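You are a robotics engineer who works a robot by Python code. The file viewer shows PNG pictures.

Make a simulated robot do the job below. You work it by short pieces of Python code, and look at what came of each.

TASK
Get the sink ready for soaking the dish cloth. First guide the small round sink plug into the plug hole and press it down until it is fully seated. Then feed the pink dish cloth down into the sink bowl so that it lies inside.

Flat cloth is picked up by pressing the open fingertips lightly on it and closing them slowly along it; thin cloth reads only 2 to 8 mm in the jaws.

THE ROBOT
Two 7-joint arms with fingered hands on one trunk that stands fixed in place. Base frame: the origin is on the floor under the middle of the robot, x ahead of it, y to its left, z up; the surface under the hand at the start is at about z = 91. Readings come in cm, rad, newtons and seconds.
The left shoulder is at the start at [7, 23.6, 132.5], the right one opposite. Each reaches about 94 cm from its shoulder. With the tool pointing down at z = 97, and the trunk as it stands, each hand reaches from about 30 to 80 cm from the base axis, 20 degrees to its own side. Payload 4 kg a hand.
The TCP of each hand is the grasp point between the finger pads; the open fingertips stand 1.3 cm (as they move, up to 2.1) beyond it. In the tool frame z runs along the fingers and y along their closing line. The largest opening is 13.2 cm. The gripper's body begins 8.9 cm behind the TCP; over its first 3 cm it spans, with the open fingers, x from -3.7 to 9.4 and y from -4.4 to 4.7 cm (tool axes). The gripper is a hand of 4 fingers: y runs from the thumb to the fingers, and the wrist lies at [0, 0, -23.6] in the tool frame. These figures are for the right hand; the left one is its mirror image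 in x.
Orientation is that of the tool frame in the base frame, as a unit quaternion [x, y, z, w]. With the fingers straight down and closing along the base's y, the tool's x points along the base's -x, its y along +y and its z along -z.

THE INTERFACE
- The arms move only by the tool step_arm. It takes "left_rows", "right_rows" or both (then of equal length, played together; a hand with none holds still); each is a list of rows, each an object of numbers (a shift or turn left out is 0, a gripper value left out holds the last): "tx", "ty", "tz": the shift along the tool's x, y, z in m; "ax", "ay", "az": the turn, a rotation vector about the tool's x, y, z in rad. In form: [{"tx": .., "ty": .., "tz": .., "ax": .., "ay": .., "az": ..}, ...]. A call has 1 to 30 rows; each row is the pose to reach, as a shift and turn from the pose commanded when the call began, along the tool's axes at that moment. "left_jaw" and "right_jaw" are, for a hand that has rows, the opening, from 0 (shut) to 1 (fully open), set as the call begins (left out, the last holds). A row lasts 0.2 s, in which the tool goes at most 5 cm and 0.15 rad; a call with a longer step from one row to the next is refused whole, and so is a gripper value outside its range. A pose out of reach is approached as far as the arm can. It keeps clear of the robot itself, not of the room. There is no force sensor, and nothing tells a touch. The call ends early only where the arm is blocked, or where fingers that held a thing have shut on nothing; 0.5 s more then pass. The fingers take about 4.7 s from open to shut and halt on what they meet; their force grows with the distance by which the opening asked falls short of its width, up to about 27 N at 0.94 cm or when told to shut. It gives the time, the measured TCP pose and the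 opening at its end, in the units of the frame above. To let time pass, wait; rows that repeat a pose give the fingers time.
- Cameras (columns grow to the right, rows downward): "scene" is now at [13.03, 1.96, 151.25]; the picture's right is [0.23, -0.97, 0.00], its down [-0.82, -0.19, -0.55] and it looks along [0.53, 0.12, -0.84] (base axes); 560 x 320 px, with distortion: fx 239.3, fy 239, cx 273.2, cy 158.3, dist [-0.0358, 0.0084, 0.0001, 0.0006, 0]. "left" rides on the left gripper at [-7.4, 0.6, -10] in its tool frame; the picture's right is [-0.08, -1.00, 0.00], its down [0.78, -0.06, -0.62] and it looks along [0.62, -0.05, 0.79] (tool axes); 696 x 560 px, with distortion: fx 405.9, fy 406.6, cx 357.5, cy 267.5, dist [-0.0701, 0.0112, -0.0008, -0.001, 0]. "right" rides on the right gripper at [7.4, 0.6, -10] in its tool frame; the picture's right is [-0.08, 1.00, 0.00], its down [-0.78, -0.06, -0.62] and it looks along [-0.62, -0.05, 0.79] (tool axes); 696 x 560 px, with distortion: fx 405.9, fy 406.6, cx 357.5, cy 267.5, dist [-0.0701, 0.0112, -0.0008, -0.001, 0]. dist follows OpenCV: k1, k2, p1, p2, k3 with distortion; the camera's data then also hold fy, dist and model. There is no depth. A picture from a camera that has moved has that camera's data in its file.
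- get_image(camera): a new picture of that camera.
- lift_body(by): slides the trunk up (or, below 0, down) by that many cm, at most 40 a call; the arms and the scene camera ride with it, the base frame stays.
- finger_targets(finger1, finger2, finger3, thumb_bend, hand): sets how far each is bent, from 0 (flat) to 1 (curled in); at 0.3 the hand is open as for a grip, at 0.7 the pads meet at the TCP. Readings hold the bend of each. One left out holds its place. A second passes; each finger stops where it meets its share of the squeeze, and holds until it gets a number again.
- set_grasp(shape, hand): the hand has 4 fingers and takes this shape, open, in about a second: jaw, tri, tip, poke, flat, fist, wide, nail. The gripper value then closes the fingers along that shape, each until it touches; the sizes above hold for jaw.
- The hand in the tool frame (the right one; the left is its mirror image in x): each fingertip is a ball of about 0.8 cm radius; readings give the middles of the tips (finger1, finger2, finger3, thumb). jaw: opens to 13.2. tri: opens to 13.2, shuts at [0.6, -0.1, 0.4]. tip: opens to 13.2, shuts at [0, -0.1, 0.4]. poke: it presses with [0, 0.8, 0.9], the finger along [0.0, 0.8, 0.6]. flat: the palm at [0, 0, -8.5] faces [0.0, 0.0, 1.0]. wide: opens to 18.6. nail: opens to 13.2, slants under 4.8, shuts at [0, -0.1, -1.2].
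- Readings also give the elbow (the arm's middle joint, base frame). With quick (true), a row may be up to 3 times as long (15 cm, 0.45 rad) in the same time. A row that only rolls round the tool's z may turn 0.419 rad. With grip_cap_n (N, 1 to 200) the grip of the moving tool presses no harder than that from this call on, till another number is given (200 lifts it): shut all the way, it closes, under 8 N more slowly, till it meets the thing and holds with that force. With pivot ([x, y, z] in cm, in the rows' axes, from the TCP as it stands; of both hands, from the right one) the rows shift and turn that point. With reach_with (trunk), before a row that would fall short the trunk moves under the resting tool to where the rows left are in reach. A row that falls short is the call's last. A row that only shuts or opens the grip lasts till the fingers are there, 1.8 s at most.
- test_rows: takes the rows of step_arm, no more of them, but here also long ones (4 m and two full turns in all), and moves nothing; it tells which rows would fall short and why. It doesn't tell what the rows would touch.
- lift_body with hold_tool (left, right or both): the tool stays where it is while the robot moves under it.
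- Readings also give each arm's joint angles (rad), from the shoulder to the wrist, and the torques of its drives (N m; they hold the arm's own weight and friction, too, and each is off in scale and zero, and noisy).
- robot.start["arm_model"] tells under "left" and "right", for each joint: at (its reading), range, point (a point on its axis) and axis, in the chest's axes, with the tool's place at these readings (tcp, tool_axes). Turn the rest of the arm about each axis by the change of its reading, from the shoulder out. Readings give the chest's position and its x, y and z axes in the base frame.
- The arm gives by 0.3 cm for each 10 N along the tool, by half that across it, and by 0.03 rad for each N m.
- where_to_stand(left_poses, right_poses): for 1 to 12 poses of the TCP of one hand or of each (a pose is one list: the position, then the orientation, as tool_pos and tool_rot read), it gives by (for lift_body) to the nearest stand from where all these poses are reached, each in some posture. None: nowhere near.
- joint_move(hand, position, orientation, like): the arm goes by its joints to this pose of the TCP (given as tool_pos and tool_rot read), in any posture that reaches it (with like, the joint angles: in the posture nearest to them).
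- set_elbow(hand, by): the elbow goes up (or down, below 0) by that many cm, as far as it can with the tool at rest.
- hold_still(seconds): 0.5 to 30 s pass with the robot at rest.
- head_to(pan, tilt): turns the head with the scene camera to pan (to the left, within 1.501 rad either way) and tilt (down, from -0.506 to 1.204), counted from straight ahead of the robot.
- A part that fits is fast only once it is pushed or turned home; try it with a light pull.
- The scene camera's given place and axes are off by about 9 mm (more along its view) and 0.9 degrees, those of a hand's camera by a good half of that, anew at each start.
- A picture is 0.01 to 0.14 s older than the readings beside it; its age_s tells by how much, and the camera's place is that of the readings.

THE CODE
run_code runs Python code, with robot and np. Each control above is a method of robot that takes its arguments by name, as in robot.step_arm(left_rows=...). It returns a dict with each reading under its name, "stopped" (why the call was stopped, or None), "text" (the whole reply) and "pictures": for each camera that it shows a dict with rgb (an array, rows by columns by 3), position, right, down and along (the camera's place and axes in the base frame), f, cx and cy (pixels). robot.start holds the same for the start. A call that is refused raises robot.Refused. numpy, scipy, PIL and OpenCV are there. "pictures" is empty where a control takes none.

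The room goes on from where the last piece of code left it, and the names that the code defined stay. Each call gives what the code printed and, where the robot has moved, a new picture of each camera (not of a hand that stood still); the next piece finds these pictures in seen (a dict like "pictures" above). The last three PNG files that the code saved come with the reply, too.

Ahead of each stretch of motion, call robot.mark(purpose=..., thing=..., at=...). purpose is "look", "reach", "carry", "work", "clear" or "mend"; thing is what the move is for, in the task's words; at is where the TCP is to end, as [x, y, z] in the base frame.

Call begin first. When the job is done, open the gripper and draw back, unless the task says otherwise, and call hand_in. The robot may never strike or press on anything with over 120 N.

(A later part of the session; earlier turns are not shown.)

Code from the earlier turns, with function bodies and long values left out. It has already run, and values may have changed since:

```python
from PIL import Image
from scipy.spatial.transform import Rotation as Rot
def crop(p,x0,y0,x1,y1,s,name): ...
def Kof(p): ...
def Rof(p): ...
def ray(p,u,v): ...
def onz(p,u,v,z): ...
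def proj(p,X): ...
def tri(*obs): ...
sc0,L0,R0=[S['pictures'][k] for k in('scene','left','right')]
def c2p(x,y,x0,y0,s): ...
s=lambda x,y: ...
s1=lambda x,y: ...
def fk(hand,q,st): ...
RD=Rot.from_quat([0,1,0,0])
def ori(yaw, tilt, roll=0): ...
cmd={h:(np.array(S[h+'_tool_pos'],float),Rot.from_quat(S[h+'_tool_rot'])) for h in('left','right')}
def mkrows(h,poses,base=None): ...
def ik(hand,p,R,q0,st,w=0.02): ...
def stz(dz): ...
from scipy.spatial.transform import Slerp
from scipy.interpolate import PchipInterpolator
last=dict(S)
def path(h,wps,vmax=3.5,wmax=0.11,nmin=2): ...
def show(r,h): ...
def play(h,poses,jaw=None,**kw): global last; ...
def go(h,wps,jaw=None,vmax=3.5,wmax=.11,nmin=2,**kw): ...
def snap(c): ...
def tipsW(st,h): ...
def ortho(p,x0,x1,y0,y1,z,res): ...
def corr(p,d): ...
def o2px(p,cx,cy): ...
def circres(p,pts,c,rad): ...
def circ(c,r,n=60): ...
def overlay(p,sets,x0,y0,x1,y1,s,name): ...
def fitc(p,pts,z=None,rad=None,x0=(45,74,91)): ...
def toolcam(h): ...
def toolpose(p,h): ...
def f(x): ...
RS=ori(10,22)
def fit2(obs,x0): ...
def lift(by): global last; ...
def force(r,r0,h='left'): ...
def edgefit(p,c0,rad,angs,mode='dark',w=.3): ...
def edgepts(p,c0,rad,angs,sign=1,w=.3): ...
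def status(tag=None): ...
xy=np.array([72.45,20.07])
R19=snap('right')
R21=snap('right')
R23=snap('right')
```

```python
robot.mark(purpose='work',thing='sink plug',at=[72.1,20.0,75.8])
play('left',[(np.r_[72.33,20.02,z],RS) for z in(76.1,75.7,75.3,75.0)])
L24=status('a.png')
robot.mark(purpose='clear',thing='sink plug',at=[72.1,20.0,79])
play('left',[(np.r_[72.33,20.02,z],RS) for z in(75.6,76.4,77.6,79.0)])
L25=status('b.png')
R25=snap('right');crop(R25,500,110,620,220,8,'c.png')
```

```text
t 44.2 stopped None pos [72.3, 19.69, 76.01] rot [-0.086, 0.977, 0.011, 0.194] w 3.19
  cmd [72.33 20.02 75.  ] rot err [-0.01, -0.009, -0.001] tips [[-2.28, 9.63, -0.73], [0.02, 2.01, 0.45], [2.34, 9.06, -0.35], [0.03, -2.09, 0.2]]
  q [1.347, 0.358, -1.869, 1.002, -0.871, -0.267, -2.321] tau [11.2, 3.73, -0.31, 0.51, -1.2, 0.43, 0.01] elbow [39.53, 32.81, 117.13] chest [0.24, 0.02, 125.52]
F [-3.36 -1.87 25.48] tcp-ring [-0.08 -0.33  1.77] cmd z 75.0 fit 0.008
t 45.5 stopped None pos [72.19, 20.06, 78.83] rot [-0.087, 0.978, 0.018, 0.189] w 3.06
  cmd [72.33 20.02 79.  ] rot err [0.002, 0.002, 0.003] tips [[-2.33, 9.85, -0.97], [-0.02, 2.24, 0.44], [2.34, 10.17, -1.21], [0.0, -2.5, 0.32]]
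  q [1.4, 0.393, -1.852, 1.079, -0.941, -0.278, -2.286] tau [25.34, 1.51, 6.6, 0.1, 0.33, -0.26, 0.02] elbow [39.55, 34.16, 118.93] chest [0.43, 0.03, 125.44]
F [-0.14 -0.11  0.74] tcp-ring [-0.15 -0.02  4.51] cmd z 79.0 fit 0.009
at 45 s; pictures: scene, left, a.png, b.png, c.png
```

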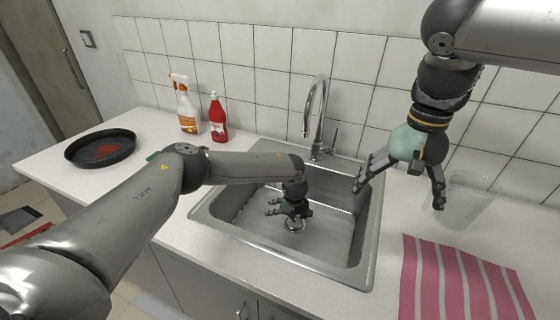

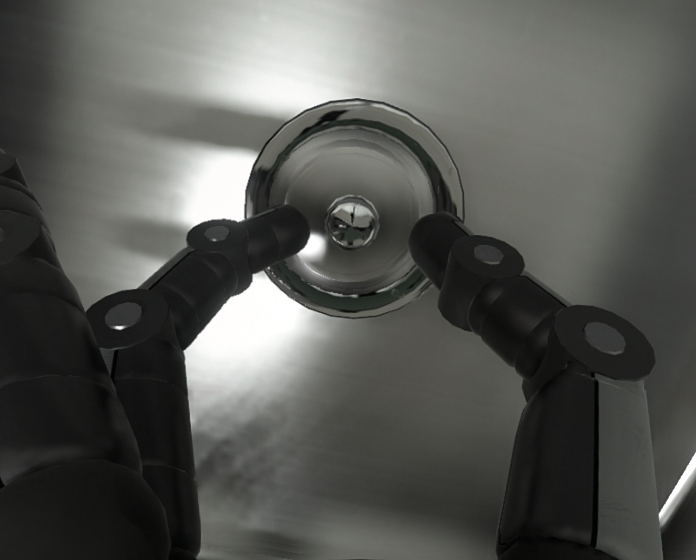

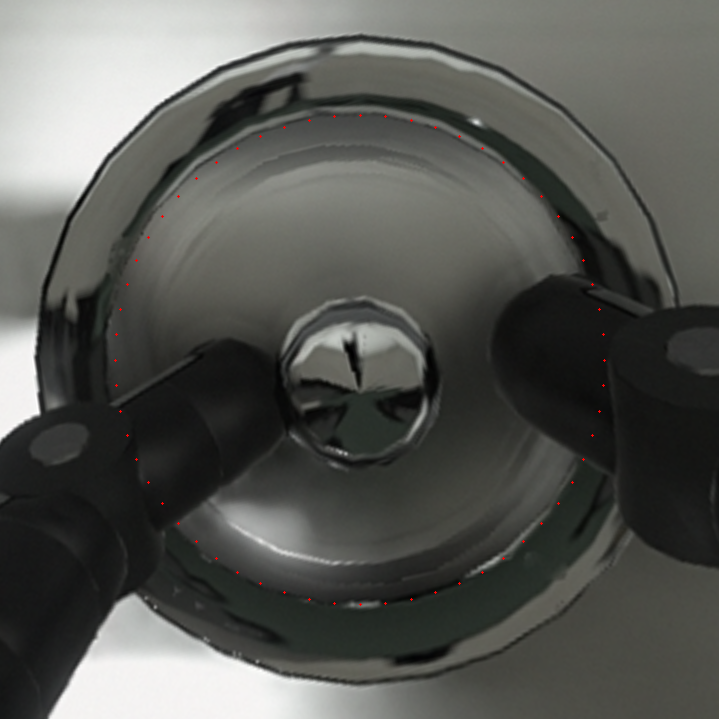

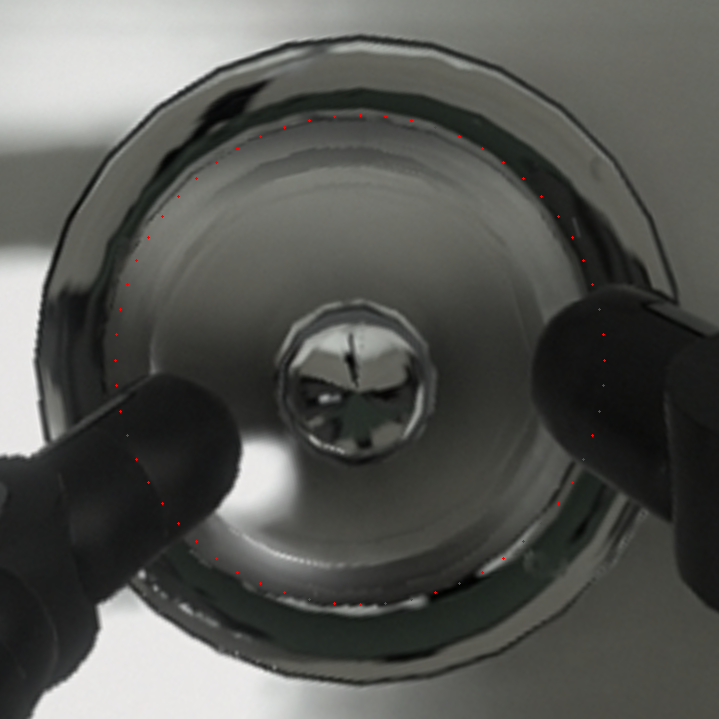

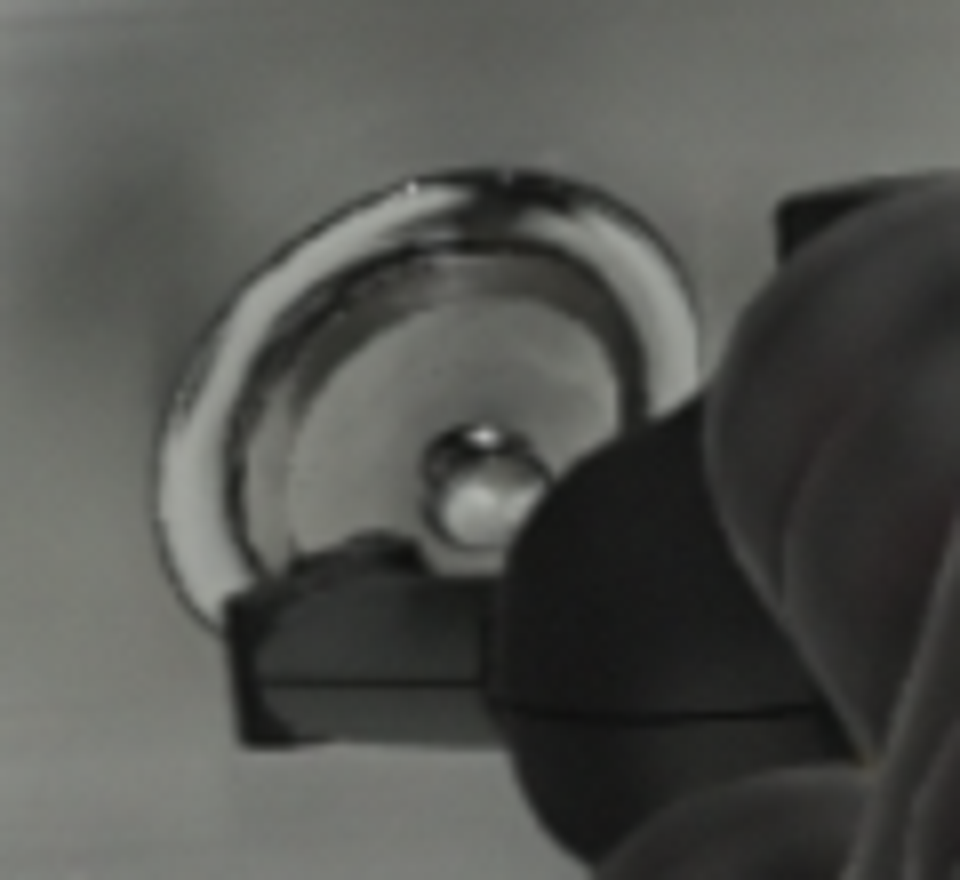

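```python
def resample(pp,start,n):
    P=np.array([start[0]]+[p for p,_ in pp]);Rs=Rot.concatenate([start[1]]+[r for _,r in pp]);T=np.linspace(0,1,len(P));f=PchipInterpolator(T,P);sl=Slerp(T,Rs)
    return [(f(u),sl(u)) for u in np.linspace(0,1,n+1)[1:]]
print('cloth far corners',onz(R25,284,223,91),onz(R25,32,239,91))
cmd['right']=(np.array(last['right_tool_pos'])*.5+cmd['right'][0]*.5,cmd['right'][1])
CL=np.array([54.8,-25.6])
pl=path('left',[([70,20.3,82],RS),([63,21.5,90],RS),([56,32,103],ori(18,22)),([49,52,111],ori(32,20))],vmax=4)
pr=path('right',[([55,-20,106],RD),([*CL,96.5],RD)],vmax=3)
n=max(len(pl),len(pr));pl=resample(pl,cmd['left'],n);pr=resample(pr,cmd['right'],n)
tx=robot.test_rows(left_rows=mkrows('left',pl),right_rows=mkrows('right',pr))['text'];print(n,tx)
RC=ori(8,20)
print(robot.test_rows(right_rows=mkrows('right',[([*CL,96.5],RD),([*CL,91.8],RD),([*CL+[1,2],112],ori(2,8)),([69,8,113],RC),([69,8,80],RC)]))['text'])
if 'every row' in tx:
    robot.mark(purpose='reach',thing='pink dish cloth',at=[*CL,92.0])
    last=robot.step_arm(left_rows=mkrows('left',pl),right_rows=mkrows('right',pr),left_jaw=.8,right_jaw=.7)
    cmd['left']=pl[-1];cmd['right']=pr[-1];show(last,'left');show(last,'right')
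    R26=snap('right');sc26=snap('scene');crop(sc26,170,100,560,320,4,'a.png')
```

```text
cloth far corners [ 68.72 -12.9   91.  ] [ 68.43 -39.8   91.  ]
16 left hand would fall short: row 15, 16 (row 15: joint 3, 5 at its end (1 is at the shoulder); short by 1.0 cm and 0.017 rad; another posture of the arm reaches the last pose; with reach_with the robot looks for a place from which the rows are in reach)
left fingertips at the last pose, as now bent (base frame): [[45.0, 61.3, 112.5], [47.6, 54.0, 110.4], [41.1, 59.2, 111.2], [50.1, 49.9, 110.6]]
right fingertips at the last pose, as now bent (base frame): [[52.4, -18.2, 96.0], [54.7, -18.2, 96.0], [57.0, -18.2, 96.0], [54.7, -33.1, 96.1]]
right hand would fall short: row 5 (row 5: the arm would meet the other arm; short by 25.1 cm and 0.0 rad; another posture of the arm reaches the last pose; with reach_with the robot looks for a place from which the rows are in reach)
right fingertips at the last pose, as now bent (base frame): [[66.0, 15.1, 78.8], [68.2, 15.4, 79.6], [70.3, 15.7, 80.4], [70.2, 0.6, 79.7]]
at 45 s; pictures: scene
```

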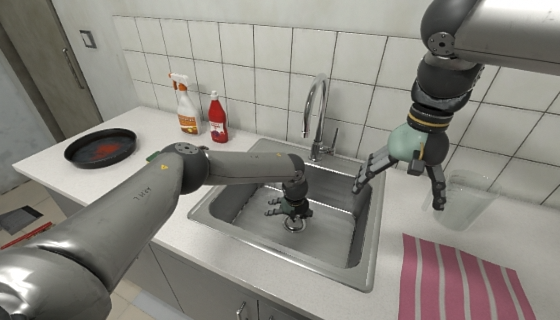

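```python
pl=path('left',[([70,20.3,82],RS),([63,21.5,90],ori(10,25)),([57,32,102],ori(12,35)),([55,46,109],ori(15,45))],vmax=4)
pr=path('right',[([55,-20,106],RD),([*CL,96.5],RD)],vmax=3)
n=max(len(pl),len(pr));pl=resample(pl,cmd['left'],n);pr=resample(pr,cmd['right'],n)
tx=robot.test_rows(left_rows=mkrows('left',pl),right_rows=mkrows('right',pr))['text'];print(n,tx)
if 'every row' in tx:
    robot.mark(purpose='reach',thing='pink dish cloth',at=[*CL,92.0])
    last=robot.step_arm(left_rows=mkrows('left',pl),right_rows=mkrows('right',pr),left_jaw=.8,right_jaw=.7)
    cmd['left']=pl[-1];cmd['right']=pr[-1];show(last,'left');show(last,'right')
    R26=snap('right');L26=snap('left');sc26=snap('scene');crop(sc26,170,100,560,320,4,'a.png')
    print(robot.test_rows(right_rows=mkrows('right',[([*CL,91.8],RD),([*CL+[1,2],112],ori(2,8)),([69,8,113],RC),([69,8,80],RC)]))['text'])
```

```text
14 every row is in reach
left fingertips at the last pose, as now bent (base frame): [[53.1, 55.8, 111.1], [54.4, 48.3, 108.5], [49.7, 55.2, 108.1], [55.5, 43.6, 108.7]]
right fingertips at the last pose, as now bent (base frame): [[52.4, -18.2, 96.0], [54.7, -18.2, 96.0], [57.0, -18.2, 96.0], [54.7, -33.1, 96.1]]
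t 49.4 stopped None pos [54.71, 46.03, 108.84] rot [-0.118, 0.917, 0.051, 0.378] w 10.66
  cmd [ 55.  46. 109.] rot err [0.003, 0.004, -0.004] tips [[-2.28, 10.3, -1.15], [0.0, 6.1, 0.59], [2.3, 10.3, -1.21], [0.0, -6.33, 0.41]]
  q [1.995, 1.524, -1.751, 2.201, -1.26, -0.464, -2.304] tau [10.23, -4.61, 8.32, -0.32, 0.78, -0.58, 0.05] elbow [11.76, 58.18, 126.78] chest [0.39, 0.09, 125.4]
t 49.4 stopped None pos [54.73, -25.59, 96.35] rot [0.0, 1.0, 0.001, 0.002] w 9.26
  cmd [ 54.8 -25.6  96.5] rot err [0.002, -0.004, 0.0] tips [[2.28, 5.35, 0.48], [0.03, 5.49, 0.54], [-2.36, 5.38, 0.56], [0.07, -5.49, 0.45]]
  q [2.065, 0.665, -2.243, 1.752, -1.152, 0.309, 1.025] tau [14.32, -4.72, 9.46, -2.75, 0.03, -0.01, -0.07] elbow [33.42, -42.88, 137.57] chest [0.39, 0.09, 125.4]
every row is in reach
right fingertips at the last pose, as now bent (base frame): [[66.3, 13.1, 78.8], [68.4, 13.4, 79.6], [70.6, 13.7, 80.4], [69.9, 2.6, 79.7]]
at 49 s; pictures: scene, right, left, a.png
```

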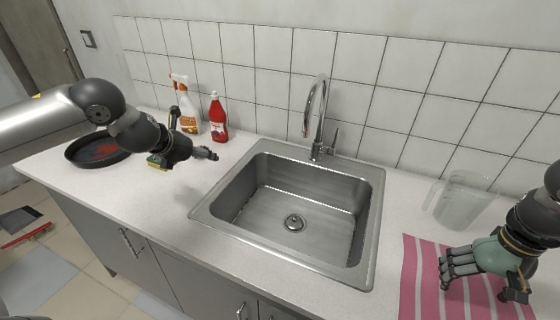

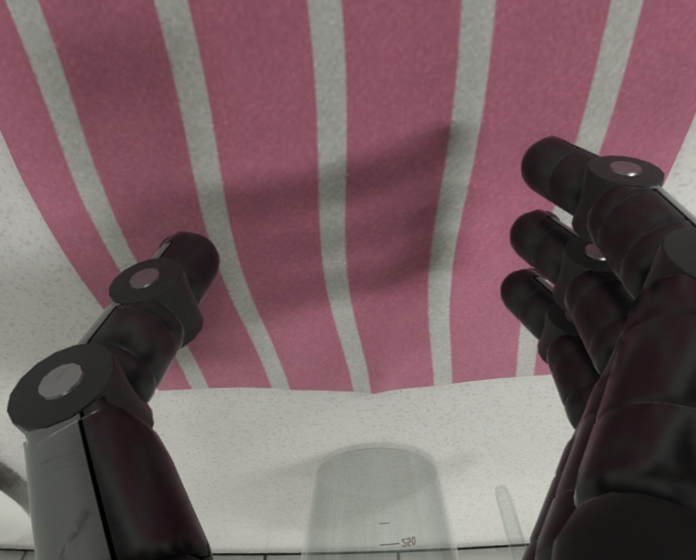

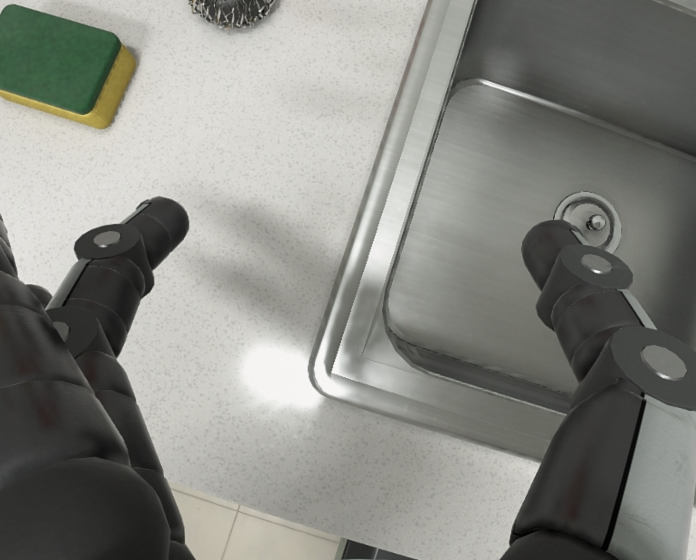

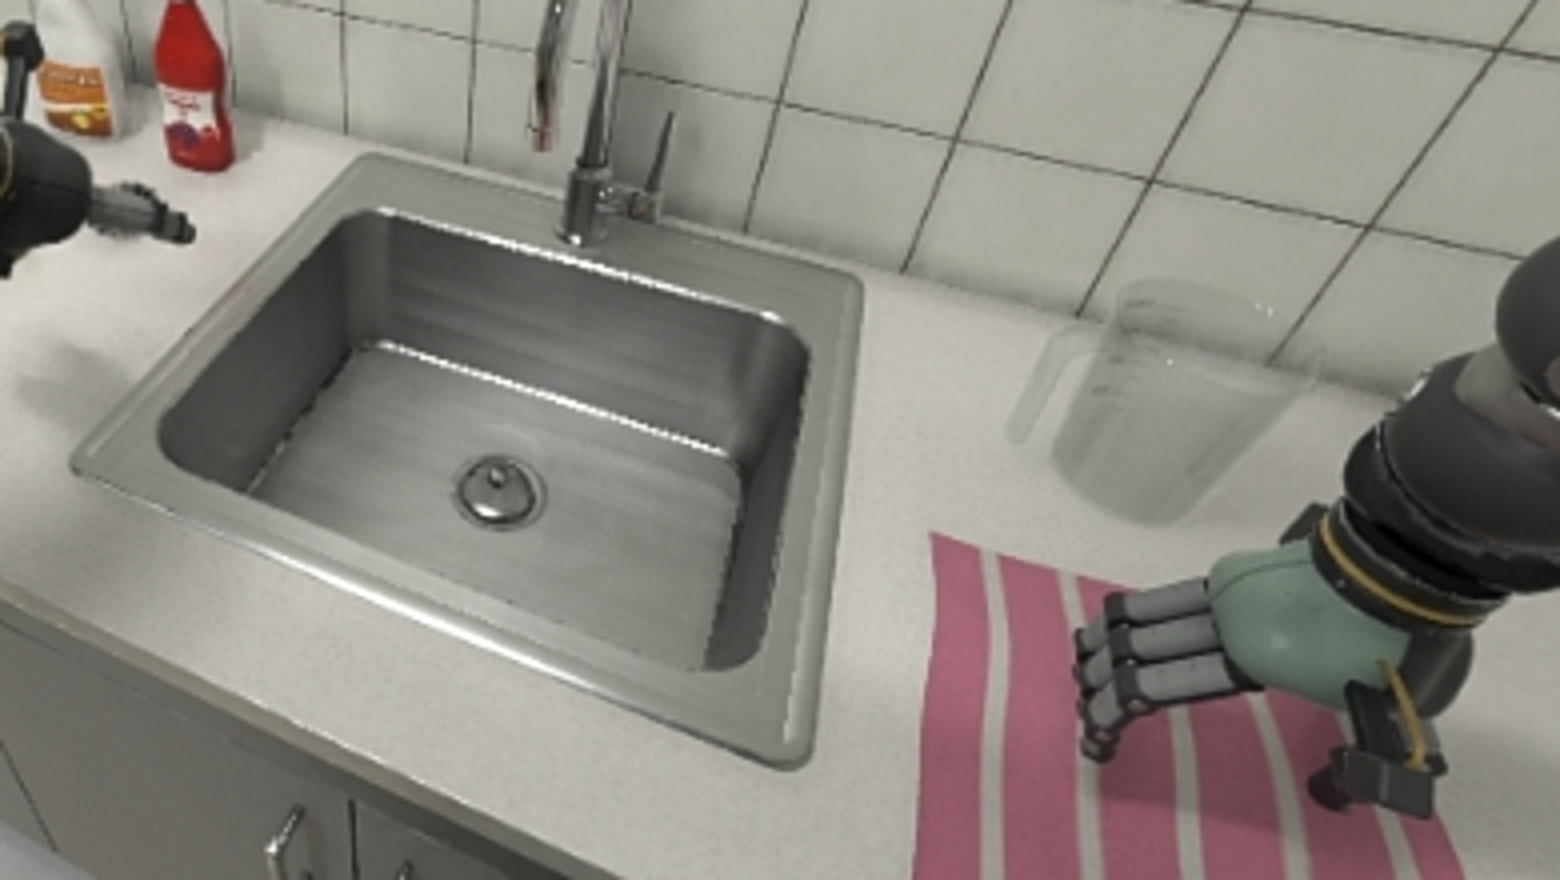

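```python
freeR=last
robot.mark(purpose='reach',thing='pink dish cloth',at=[*CL,92.1])
play('right',[(np.r_[CL,z],RD) for z in(95.4,94.0,93.0,92.45,92.1)])
print(force(last,freeR,'right'))
```

```text
t 50.9 stopped None pos [54.77, -25.47, 92.41] rot [-0.001, 1.0, 0.003, 0.003] w 9.21
  cmd [ 54.8 -25.6  92.1] rot err [0.006, -0.006, 0.002] tips [[2.28, 5.35, 0.48], [0.03, 5.49, 0.54], [-2.36, 5.38, 0.56], [0.02, -5.58, 0.41]]
  q [1.941, 0.677, -2.196, 1.719, -1.138, 0.227, 1.002] tau [10.67, -5.14, 6.3, -1.52, 0.33, -0.18, -0.14] elbow [34.7, -43.31, 134.41] chest [0.36, 0.18, 125.61]
[-0.7  -0.52 10.86]
at 51 s; pictures: scene, right
```

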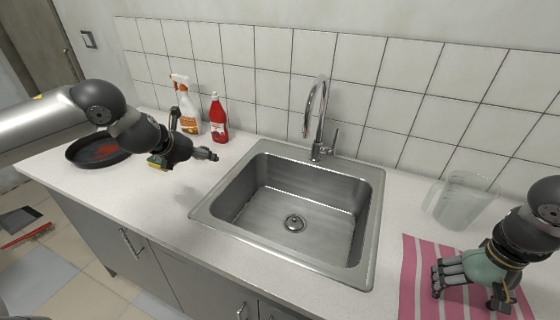

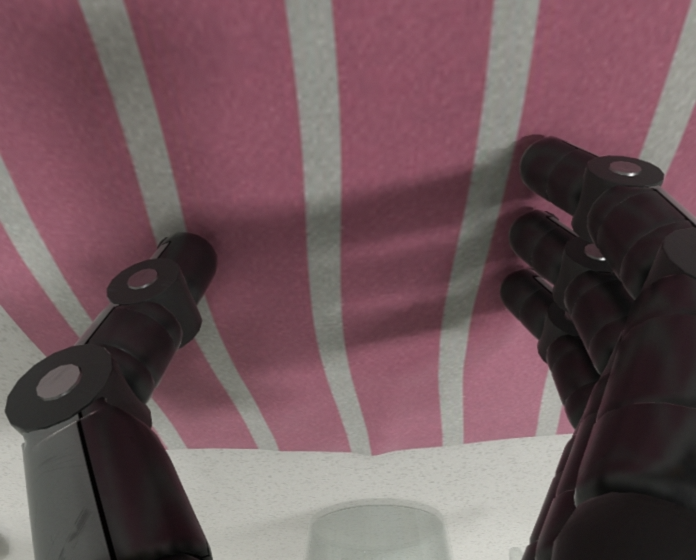

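```python
robot.mark(purpose='reach',thing='pink dish cloth',at=[*CL,92.3])
play('right',[(np.r_[CL,92.25],RD)]*17,jaw=0)
print(force(last,freeR,'right'))
```

```text
t 54.8 stopped None pos [54.8, -25.44, 92.45] rot [0.0, 1.0, -0.001, 0.003] w 1.02
  cmd [ 54.8  -25.6   92.25] rot err [-0.002, -0.006, 0.0] tips [[2.28, 1.04, 0.46], [-0.09, 0.82, 0.5], [-2.23, 0.72, 0.49], [-0.04, -1.77, 0.23]]
  q [1.944, 0.674, -2.196, 1.723, -1.143, 0.222, 1.007] tau [11.85, -3.77, 7.36, -1.69, 0.18, 0.04, -0.14] elbow [34.33, -43.13, 134.46] chest [0.37, 0.05, 125.65]
[ 0.21 -0.3   6.81]
at 55 s; pictures: scene, right
```

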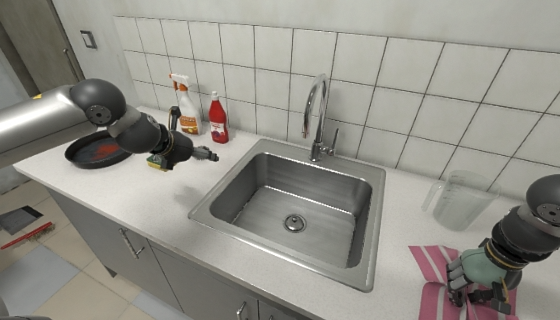

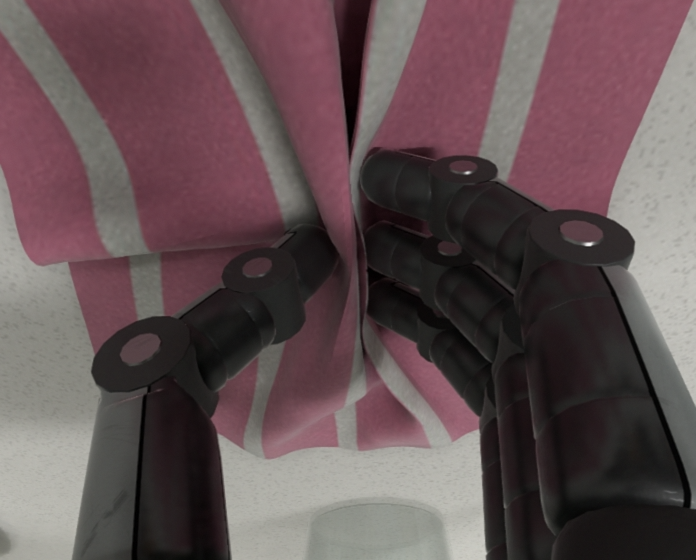

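```python
robot.mark(purpose='carry',thing='pink dish cloth',at=[69,8,80])
pp=path('right',[([54.8,-25.2,101],RD),([55.5,-20,110.5],ori(2,6)),([58.5,-6,112],ori(5,14)),([67,8,110.5],RC)],vmax=3.0)
tx=robot.test_rows(right_rows=mkrows('right',pp))['text'];print(len(pp),tx)
if 'every row' in tx:
    play('right',pp)
    sc27=snap('scene');L27=snap('left');crop(sc27,170,60,500,320,4,'a.png');Image.fromarray(L27['rgb']).save('b.png')
```

```text
19 every row is in reach
right fingertips at the last pose, as now bent (base frame): [[64.9, 8.5, 109.3], [67.0, 8.6, 110.1], [69.2, 8.8, 110.9], [67.3, 6.5, 110.3]]
t 59.3 stopped None pos [66.91, 8.04, 110.53] rot [-0.069, 0.983, 0.013, 0.172] w 0.0
  cmd [ 67.    8.  110.5] rot err [0.001, 0.003, 0.001] tips [[2.3, -0.96, -0.19], [-0.08, 1.23, 0.89], [-2.28, -1.34, -0.19], [0.0, -0.06, -0.13]]
  q [2.105, -0.147, -2.049, 1.087, -1.141, 0.41, 1.155] tau [16.26, 6.24, 6.24, -6.38, 0.3, -0.47, -0.12] elbow [37.01, -15.66, 141.71] chest [0.37, 0.34, 125.5]
at 60 s; pictures: scene, right, a.png, b.png
```

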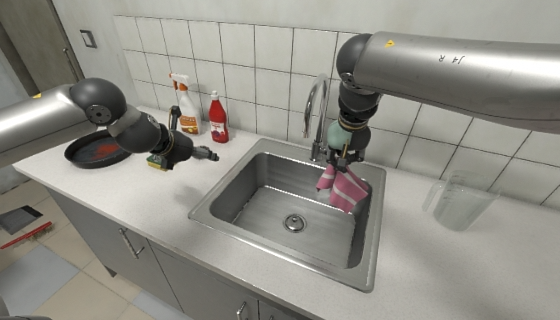

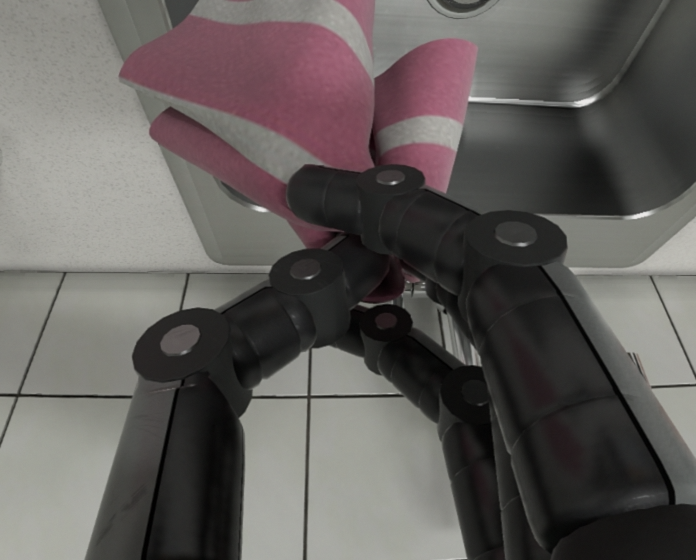

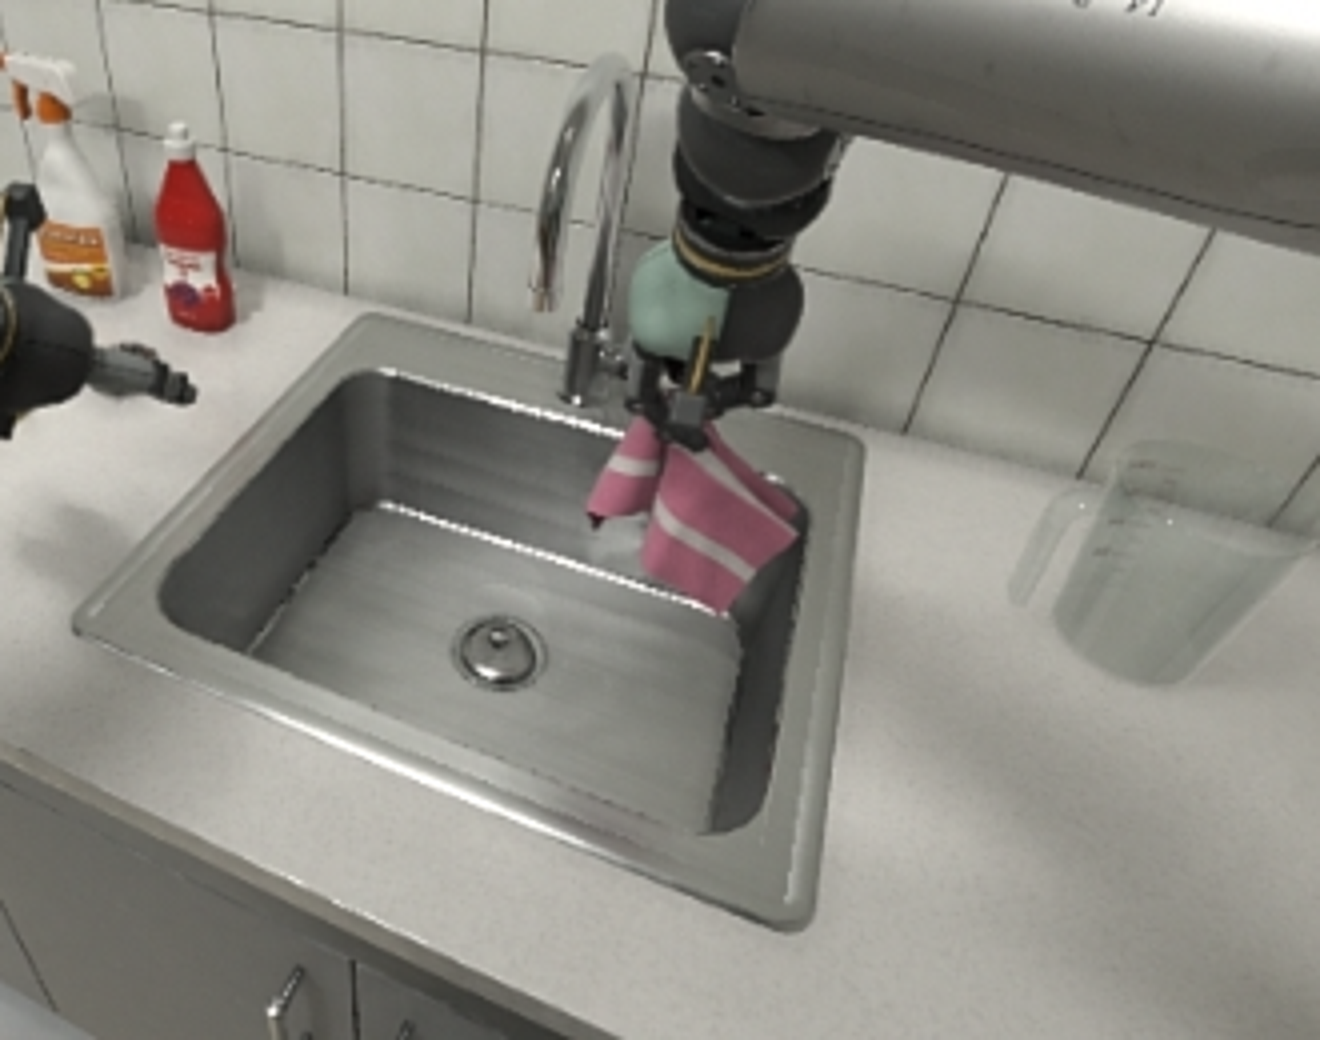

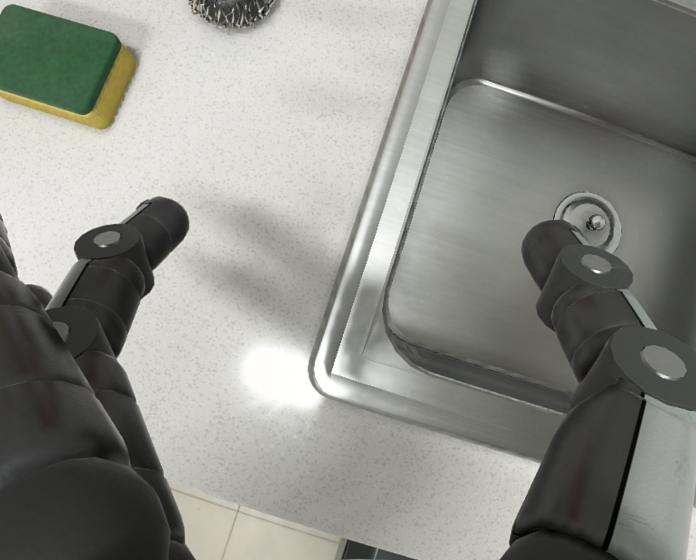

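```python
R27=snap('right')
s27=lambda x,y:(sc27,*c2p(x,y,170,60,4))
print(tri(s27(797,540),(R27,120,78)),tri(s27(798,513),(R27,150,130)),tri(s27(588,512),(R27,476,42)))
print('wall top',onz(R0,386,60,91.3),onz(R0,388,280,91.3),'wall foot',onz(R0,392,200,74.3),onz(R0,480,230,74.3))
```

```text
(array([ 65.5 ,  -0.36, 103.76]), [0.24, 0.24]) (array([ 67.72,  -0.02, 104.05]), [0.12, 0.12]) (array([ 65.45,  13.41, 100.77]), [0.13, 0.13])
wall top [56.29 -2.03 91.3 ] [82.46 -2.68 91.3 ] wall foot [80.21 -1.01 74.3 ] [86.94 13.69 74.3 ]
at 61 s; pictures: none, as the robot has not moved
```

```python
RC2=ori(8,17)
robot.mark(purpose='carry',thing='pink dish cloth',at=[68.5,8,80.5])
pp=path('right',[([68,9.3,100],RC),([68.5,8.3,90],RC2),([68.5,7.8,80.5],RC2)],vmax=2.4)
tx=robot.test_rows(right_rows=mkrows('right',pp))['text'];print(len(pp),tx)
if 'every row' in tx:
    play('right',pp)
    sc28=snap('scene');L28=snap('left');crop(sc28,230,140,400,290,7,'a.png');crop(L28,500,130,696,330,5,'b.png')
```

```text
15 every row is in reach
right fingertips at the last pose, as now bent (base frame): [[66.4, 6.5, 80.1], [68.6, 9.0, 79.7], [70.8, 6.8, 81.4], [68.5, 7.7, 80.6]]
t 65.1 stopped None pos [68.49, 7.6, 80.49] rot [-0.07, 0.986, 0.012, 0.149] w 0.0
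  cmd [68.5  7.8 80.5] rot err [0.003, -0.003, 0.003] tips [[2.3, -0.96, -0.19], [-0.08, 1.23, 0.89], [-2.28, -1.34, -0.19], [0.0, -0.06, -0.13]]
  q [1.494, -0.264, -2.185, 0.705, -0.922, 0.136, 0.995] tau [17.05, -2.1, 5.04, -3.47, 0.25, -0.46, -0.09] elbow [39.53, -12.23, 121.2] chest [0.39, 0.35, 125.51]
at 65 s; pictures: scene, right, a.png, b.png
```

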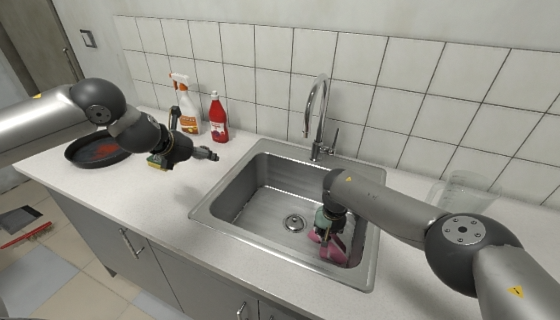

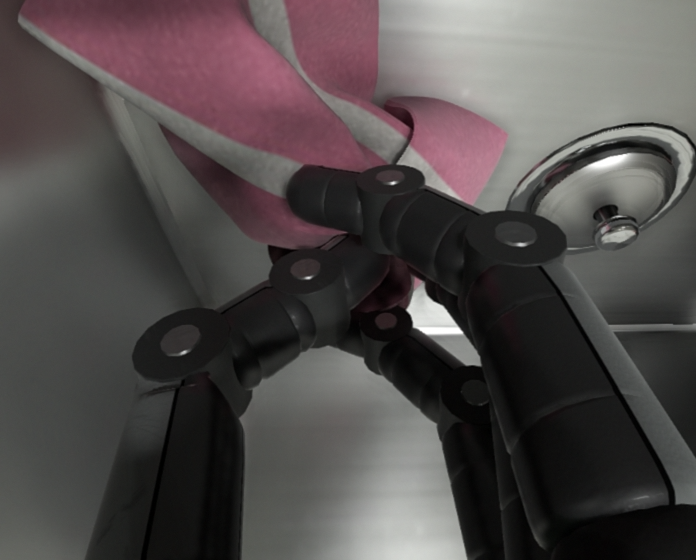

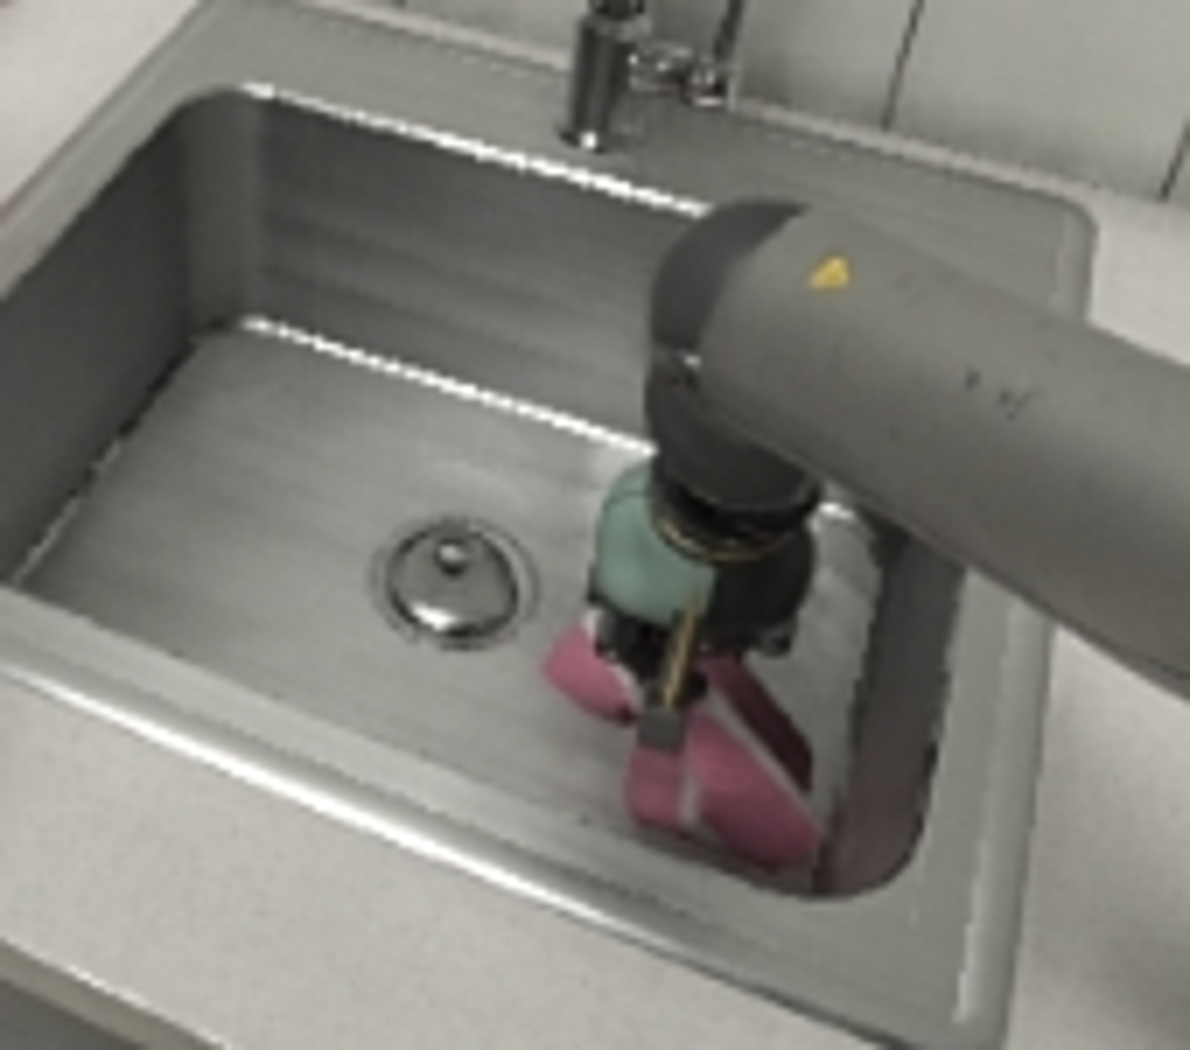

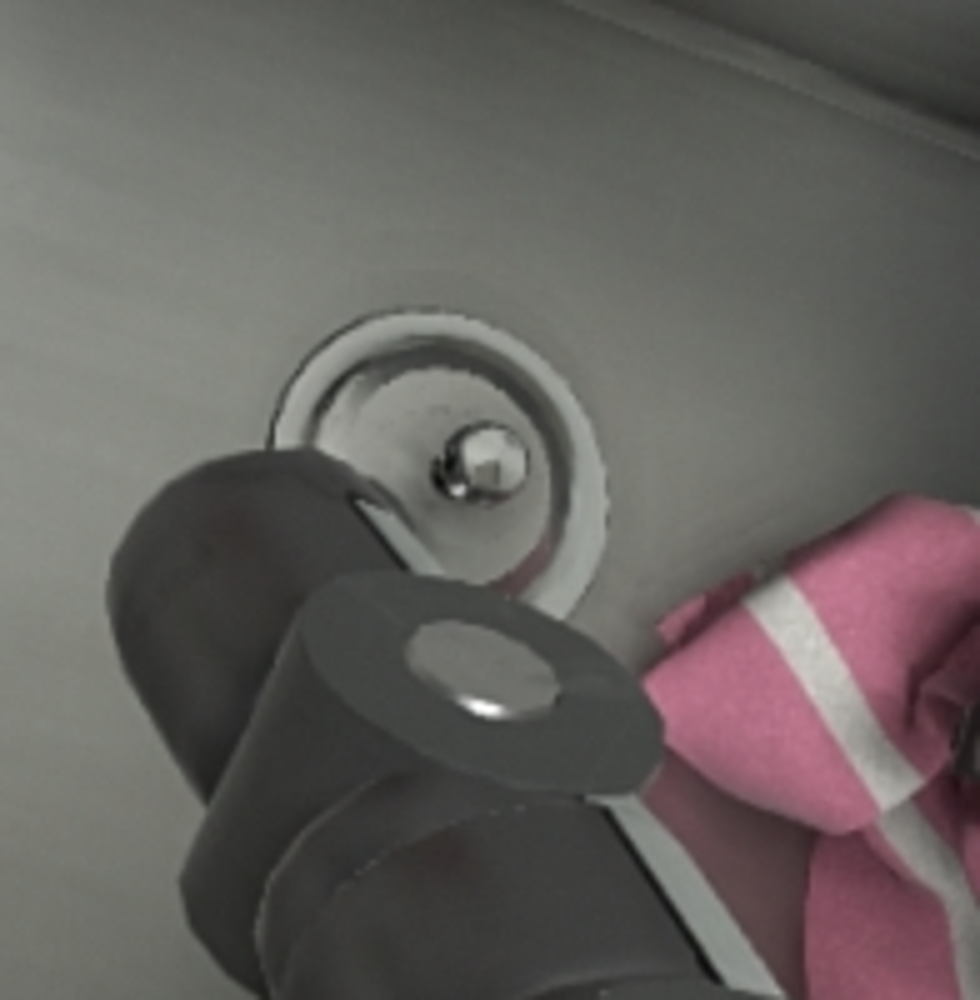

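```python
R28=snap('right');crop(R28,490,105,696,270,6,'c.png')
robot.mark(purpose='clear',thing='pink dish cloth',at=[57,0,108])
p0=cmd['right'][0].copy()
play('right',[(p0,RC2)],jaw=.55)
play('right',[(p0+[0,.1*i,z],RC2) for i,z in enumerate((.4,1.2,2.5,4.2,6.2,8))])
sc29=snap('scene');crop(sc29,230,140,400,290,7,'a.png')
```

```text
t 66.3 stopped None pos [68.5, 7.59, 80.5] rot [-0.07, 0.986, 0.012, 0.149] w 7.29
  cmd [68.5  7.8 80.5] rot err [0.003, -0.003, 0.003] tips [[2.25, 4.34, 0.52], [-0.04, 4.45, 0.47], [-2.29, 4.35, 0.62], [-0.06, -4.62, 0.34]]
  q [1.494, -0.265, -2.185, 0.705, -0.922, 0.136, 0.995] tau [17.02, -2.11, 5.05, -3.75, 0.28, -0.44, -0.08] elbow [39.53, -12.23, 121.2] chest [0.39, 0.35, 125.51]
t 68.0 stopped None pos [68.52, 8.23, 88.4] rot [-0.07, 0.986, 0.012, 0.149] w 7.32
  cmd [68.5  8.3 88.5] rot err [0.003, -0.003, 0.003] tips [[2.25, 4.34, 0.52], [-0.04, 4.45, 0.47], [-2.29, 4.35, 0.62], [-0.06, -4.62, 0.34]]
  q [1.642, -0.215, -2.08, 0.843, -1.035, 0.14, 1.021] tau [17.32, -0.39, 5.86, -3.99, 0.21, -0.3, -0.17] elbow [40.45, -13.44, 126.34] chest [0.37, 0.34, 125.5]
at 68 s; pictures: scene, right, c.png, a.png
```

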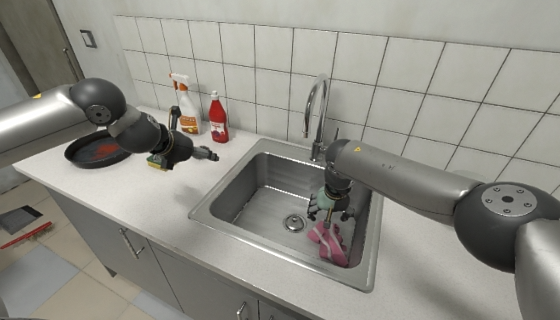

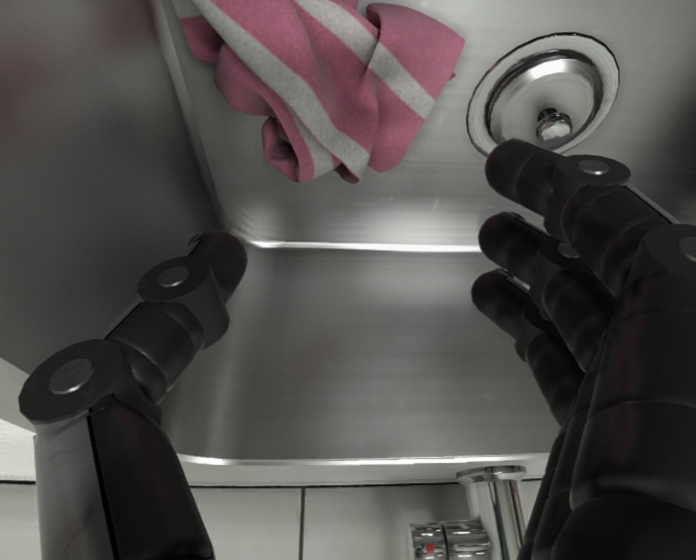

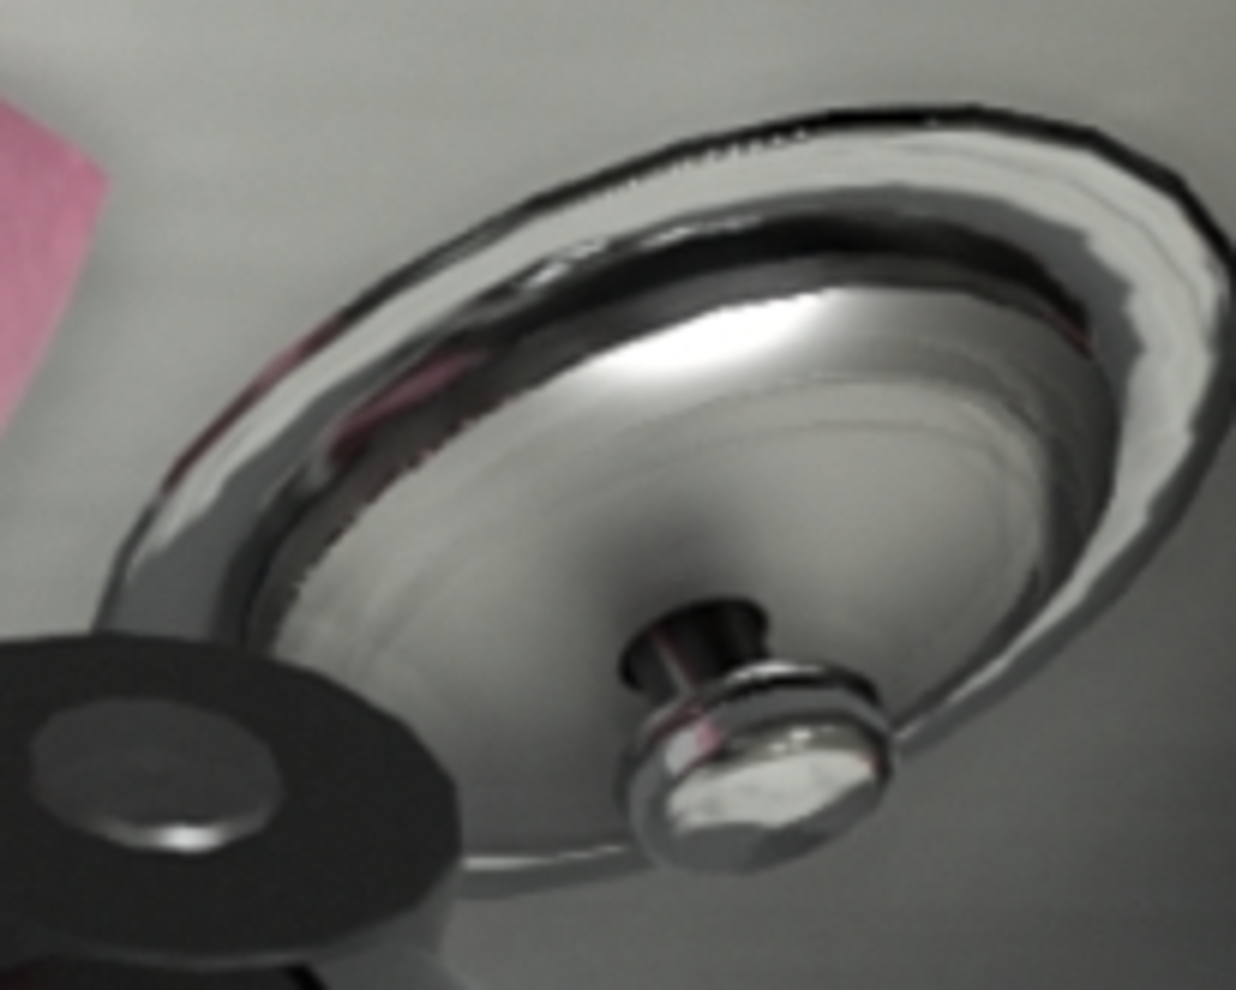

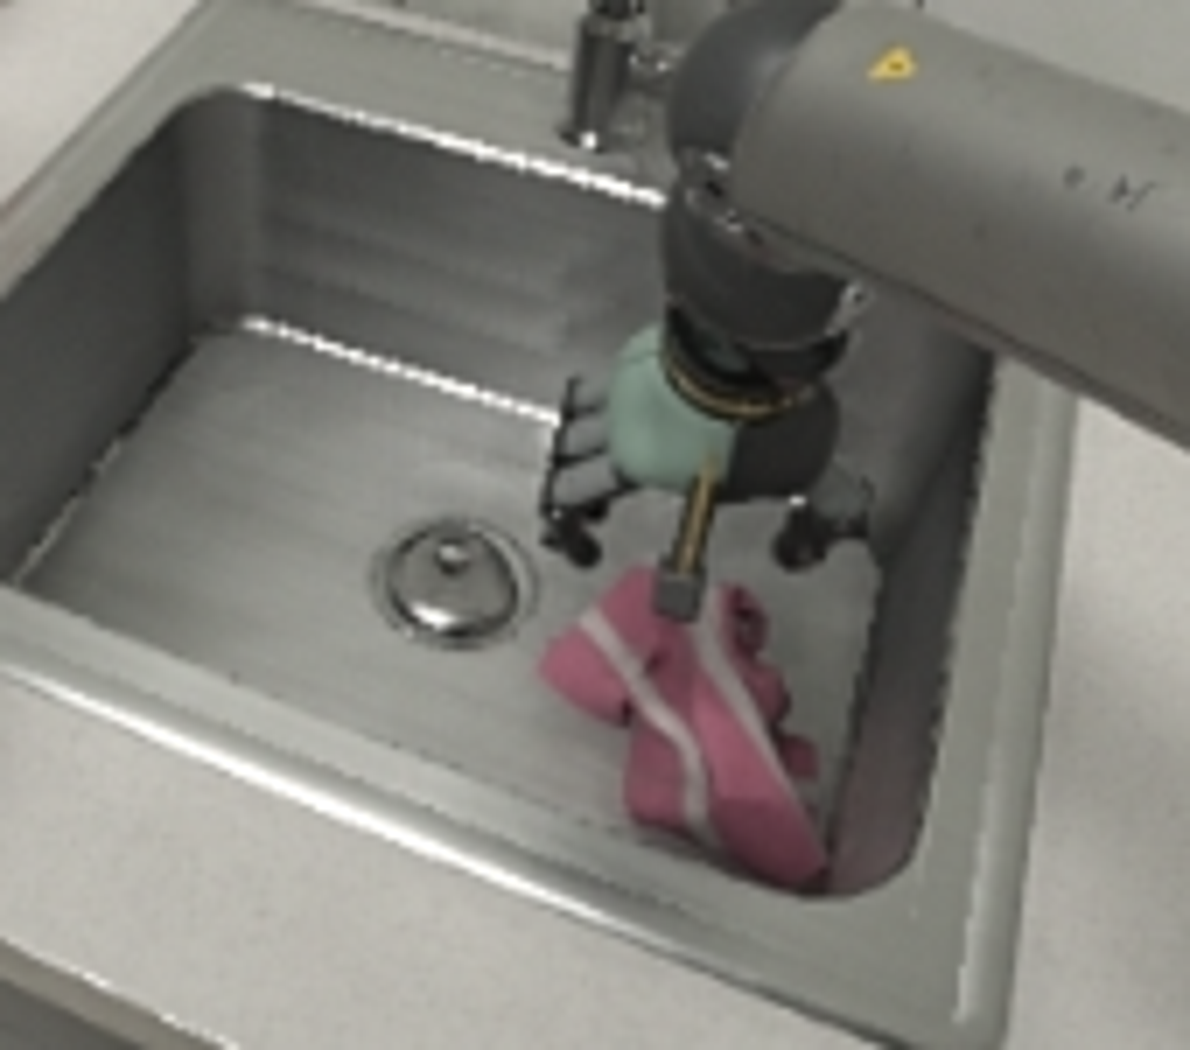

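```python
robot.mark(purpose='clear',thing='pink dish cloth',at=[55,-14,110])
pp=path('right',[([66,7,100],RC2),([55,-14,110],ori(4,17))],vmax=3.8)
tx=robot.test_rows(right_rows=mkrows('right',pp))['text'];print(len(pp),tx)
if 'every row' in tx:
    play('right',pp,jaw=.8)
    sc30=snap('scene');L30=snap('left');crop(sc30,0,0,560,320,3,'a.png');crop(L30,500,130,696,330,5,'b.png')
```

```text
12 every row is in reach
right fingertips at the last pose, as now bent (base frame): [[52.6, -9.7, 108.8], [54.8, -9.6, 109.5], [57.0, -9.4, 110.1], [55.3, -18.6, 109.6]]
t 70.9 stopped None pos [54.73, -14.38, 109.99] rot [-0.036, 0.988, 0.005, 0.148] w 10.56
  cmd [ 55. -14. 110.] rot err [-0.001, -0.001, 0.003] tips [[2.28, 5.96, 0.56], [0.03, 5.94, 0.52], [-2.33, 5.99, 0.69], [0.01, -6.27, 0.43]]
  q [2.25, 0.576, -1.981, 1.979, -1.244, 0.215, 1.306] tau [12.07, -3.62, 8.8, -4.8, 0.08, -0.34, -0.13] elbow [31.71, -39.8, 144.04] chest [0.31, 0.22, 125.52]
at 71 s; pictures: scene, right, a.png, b.png
```

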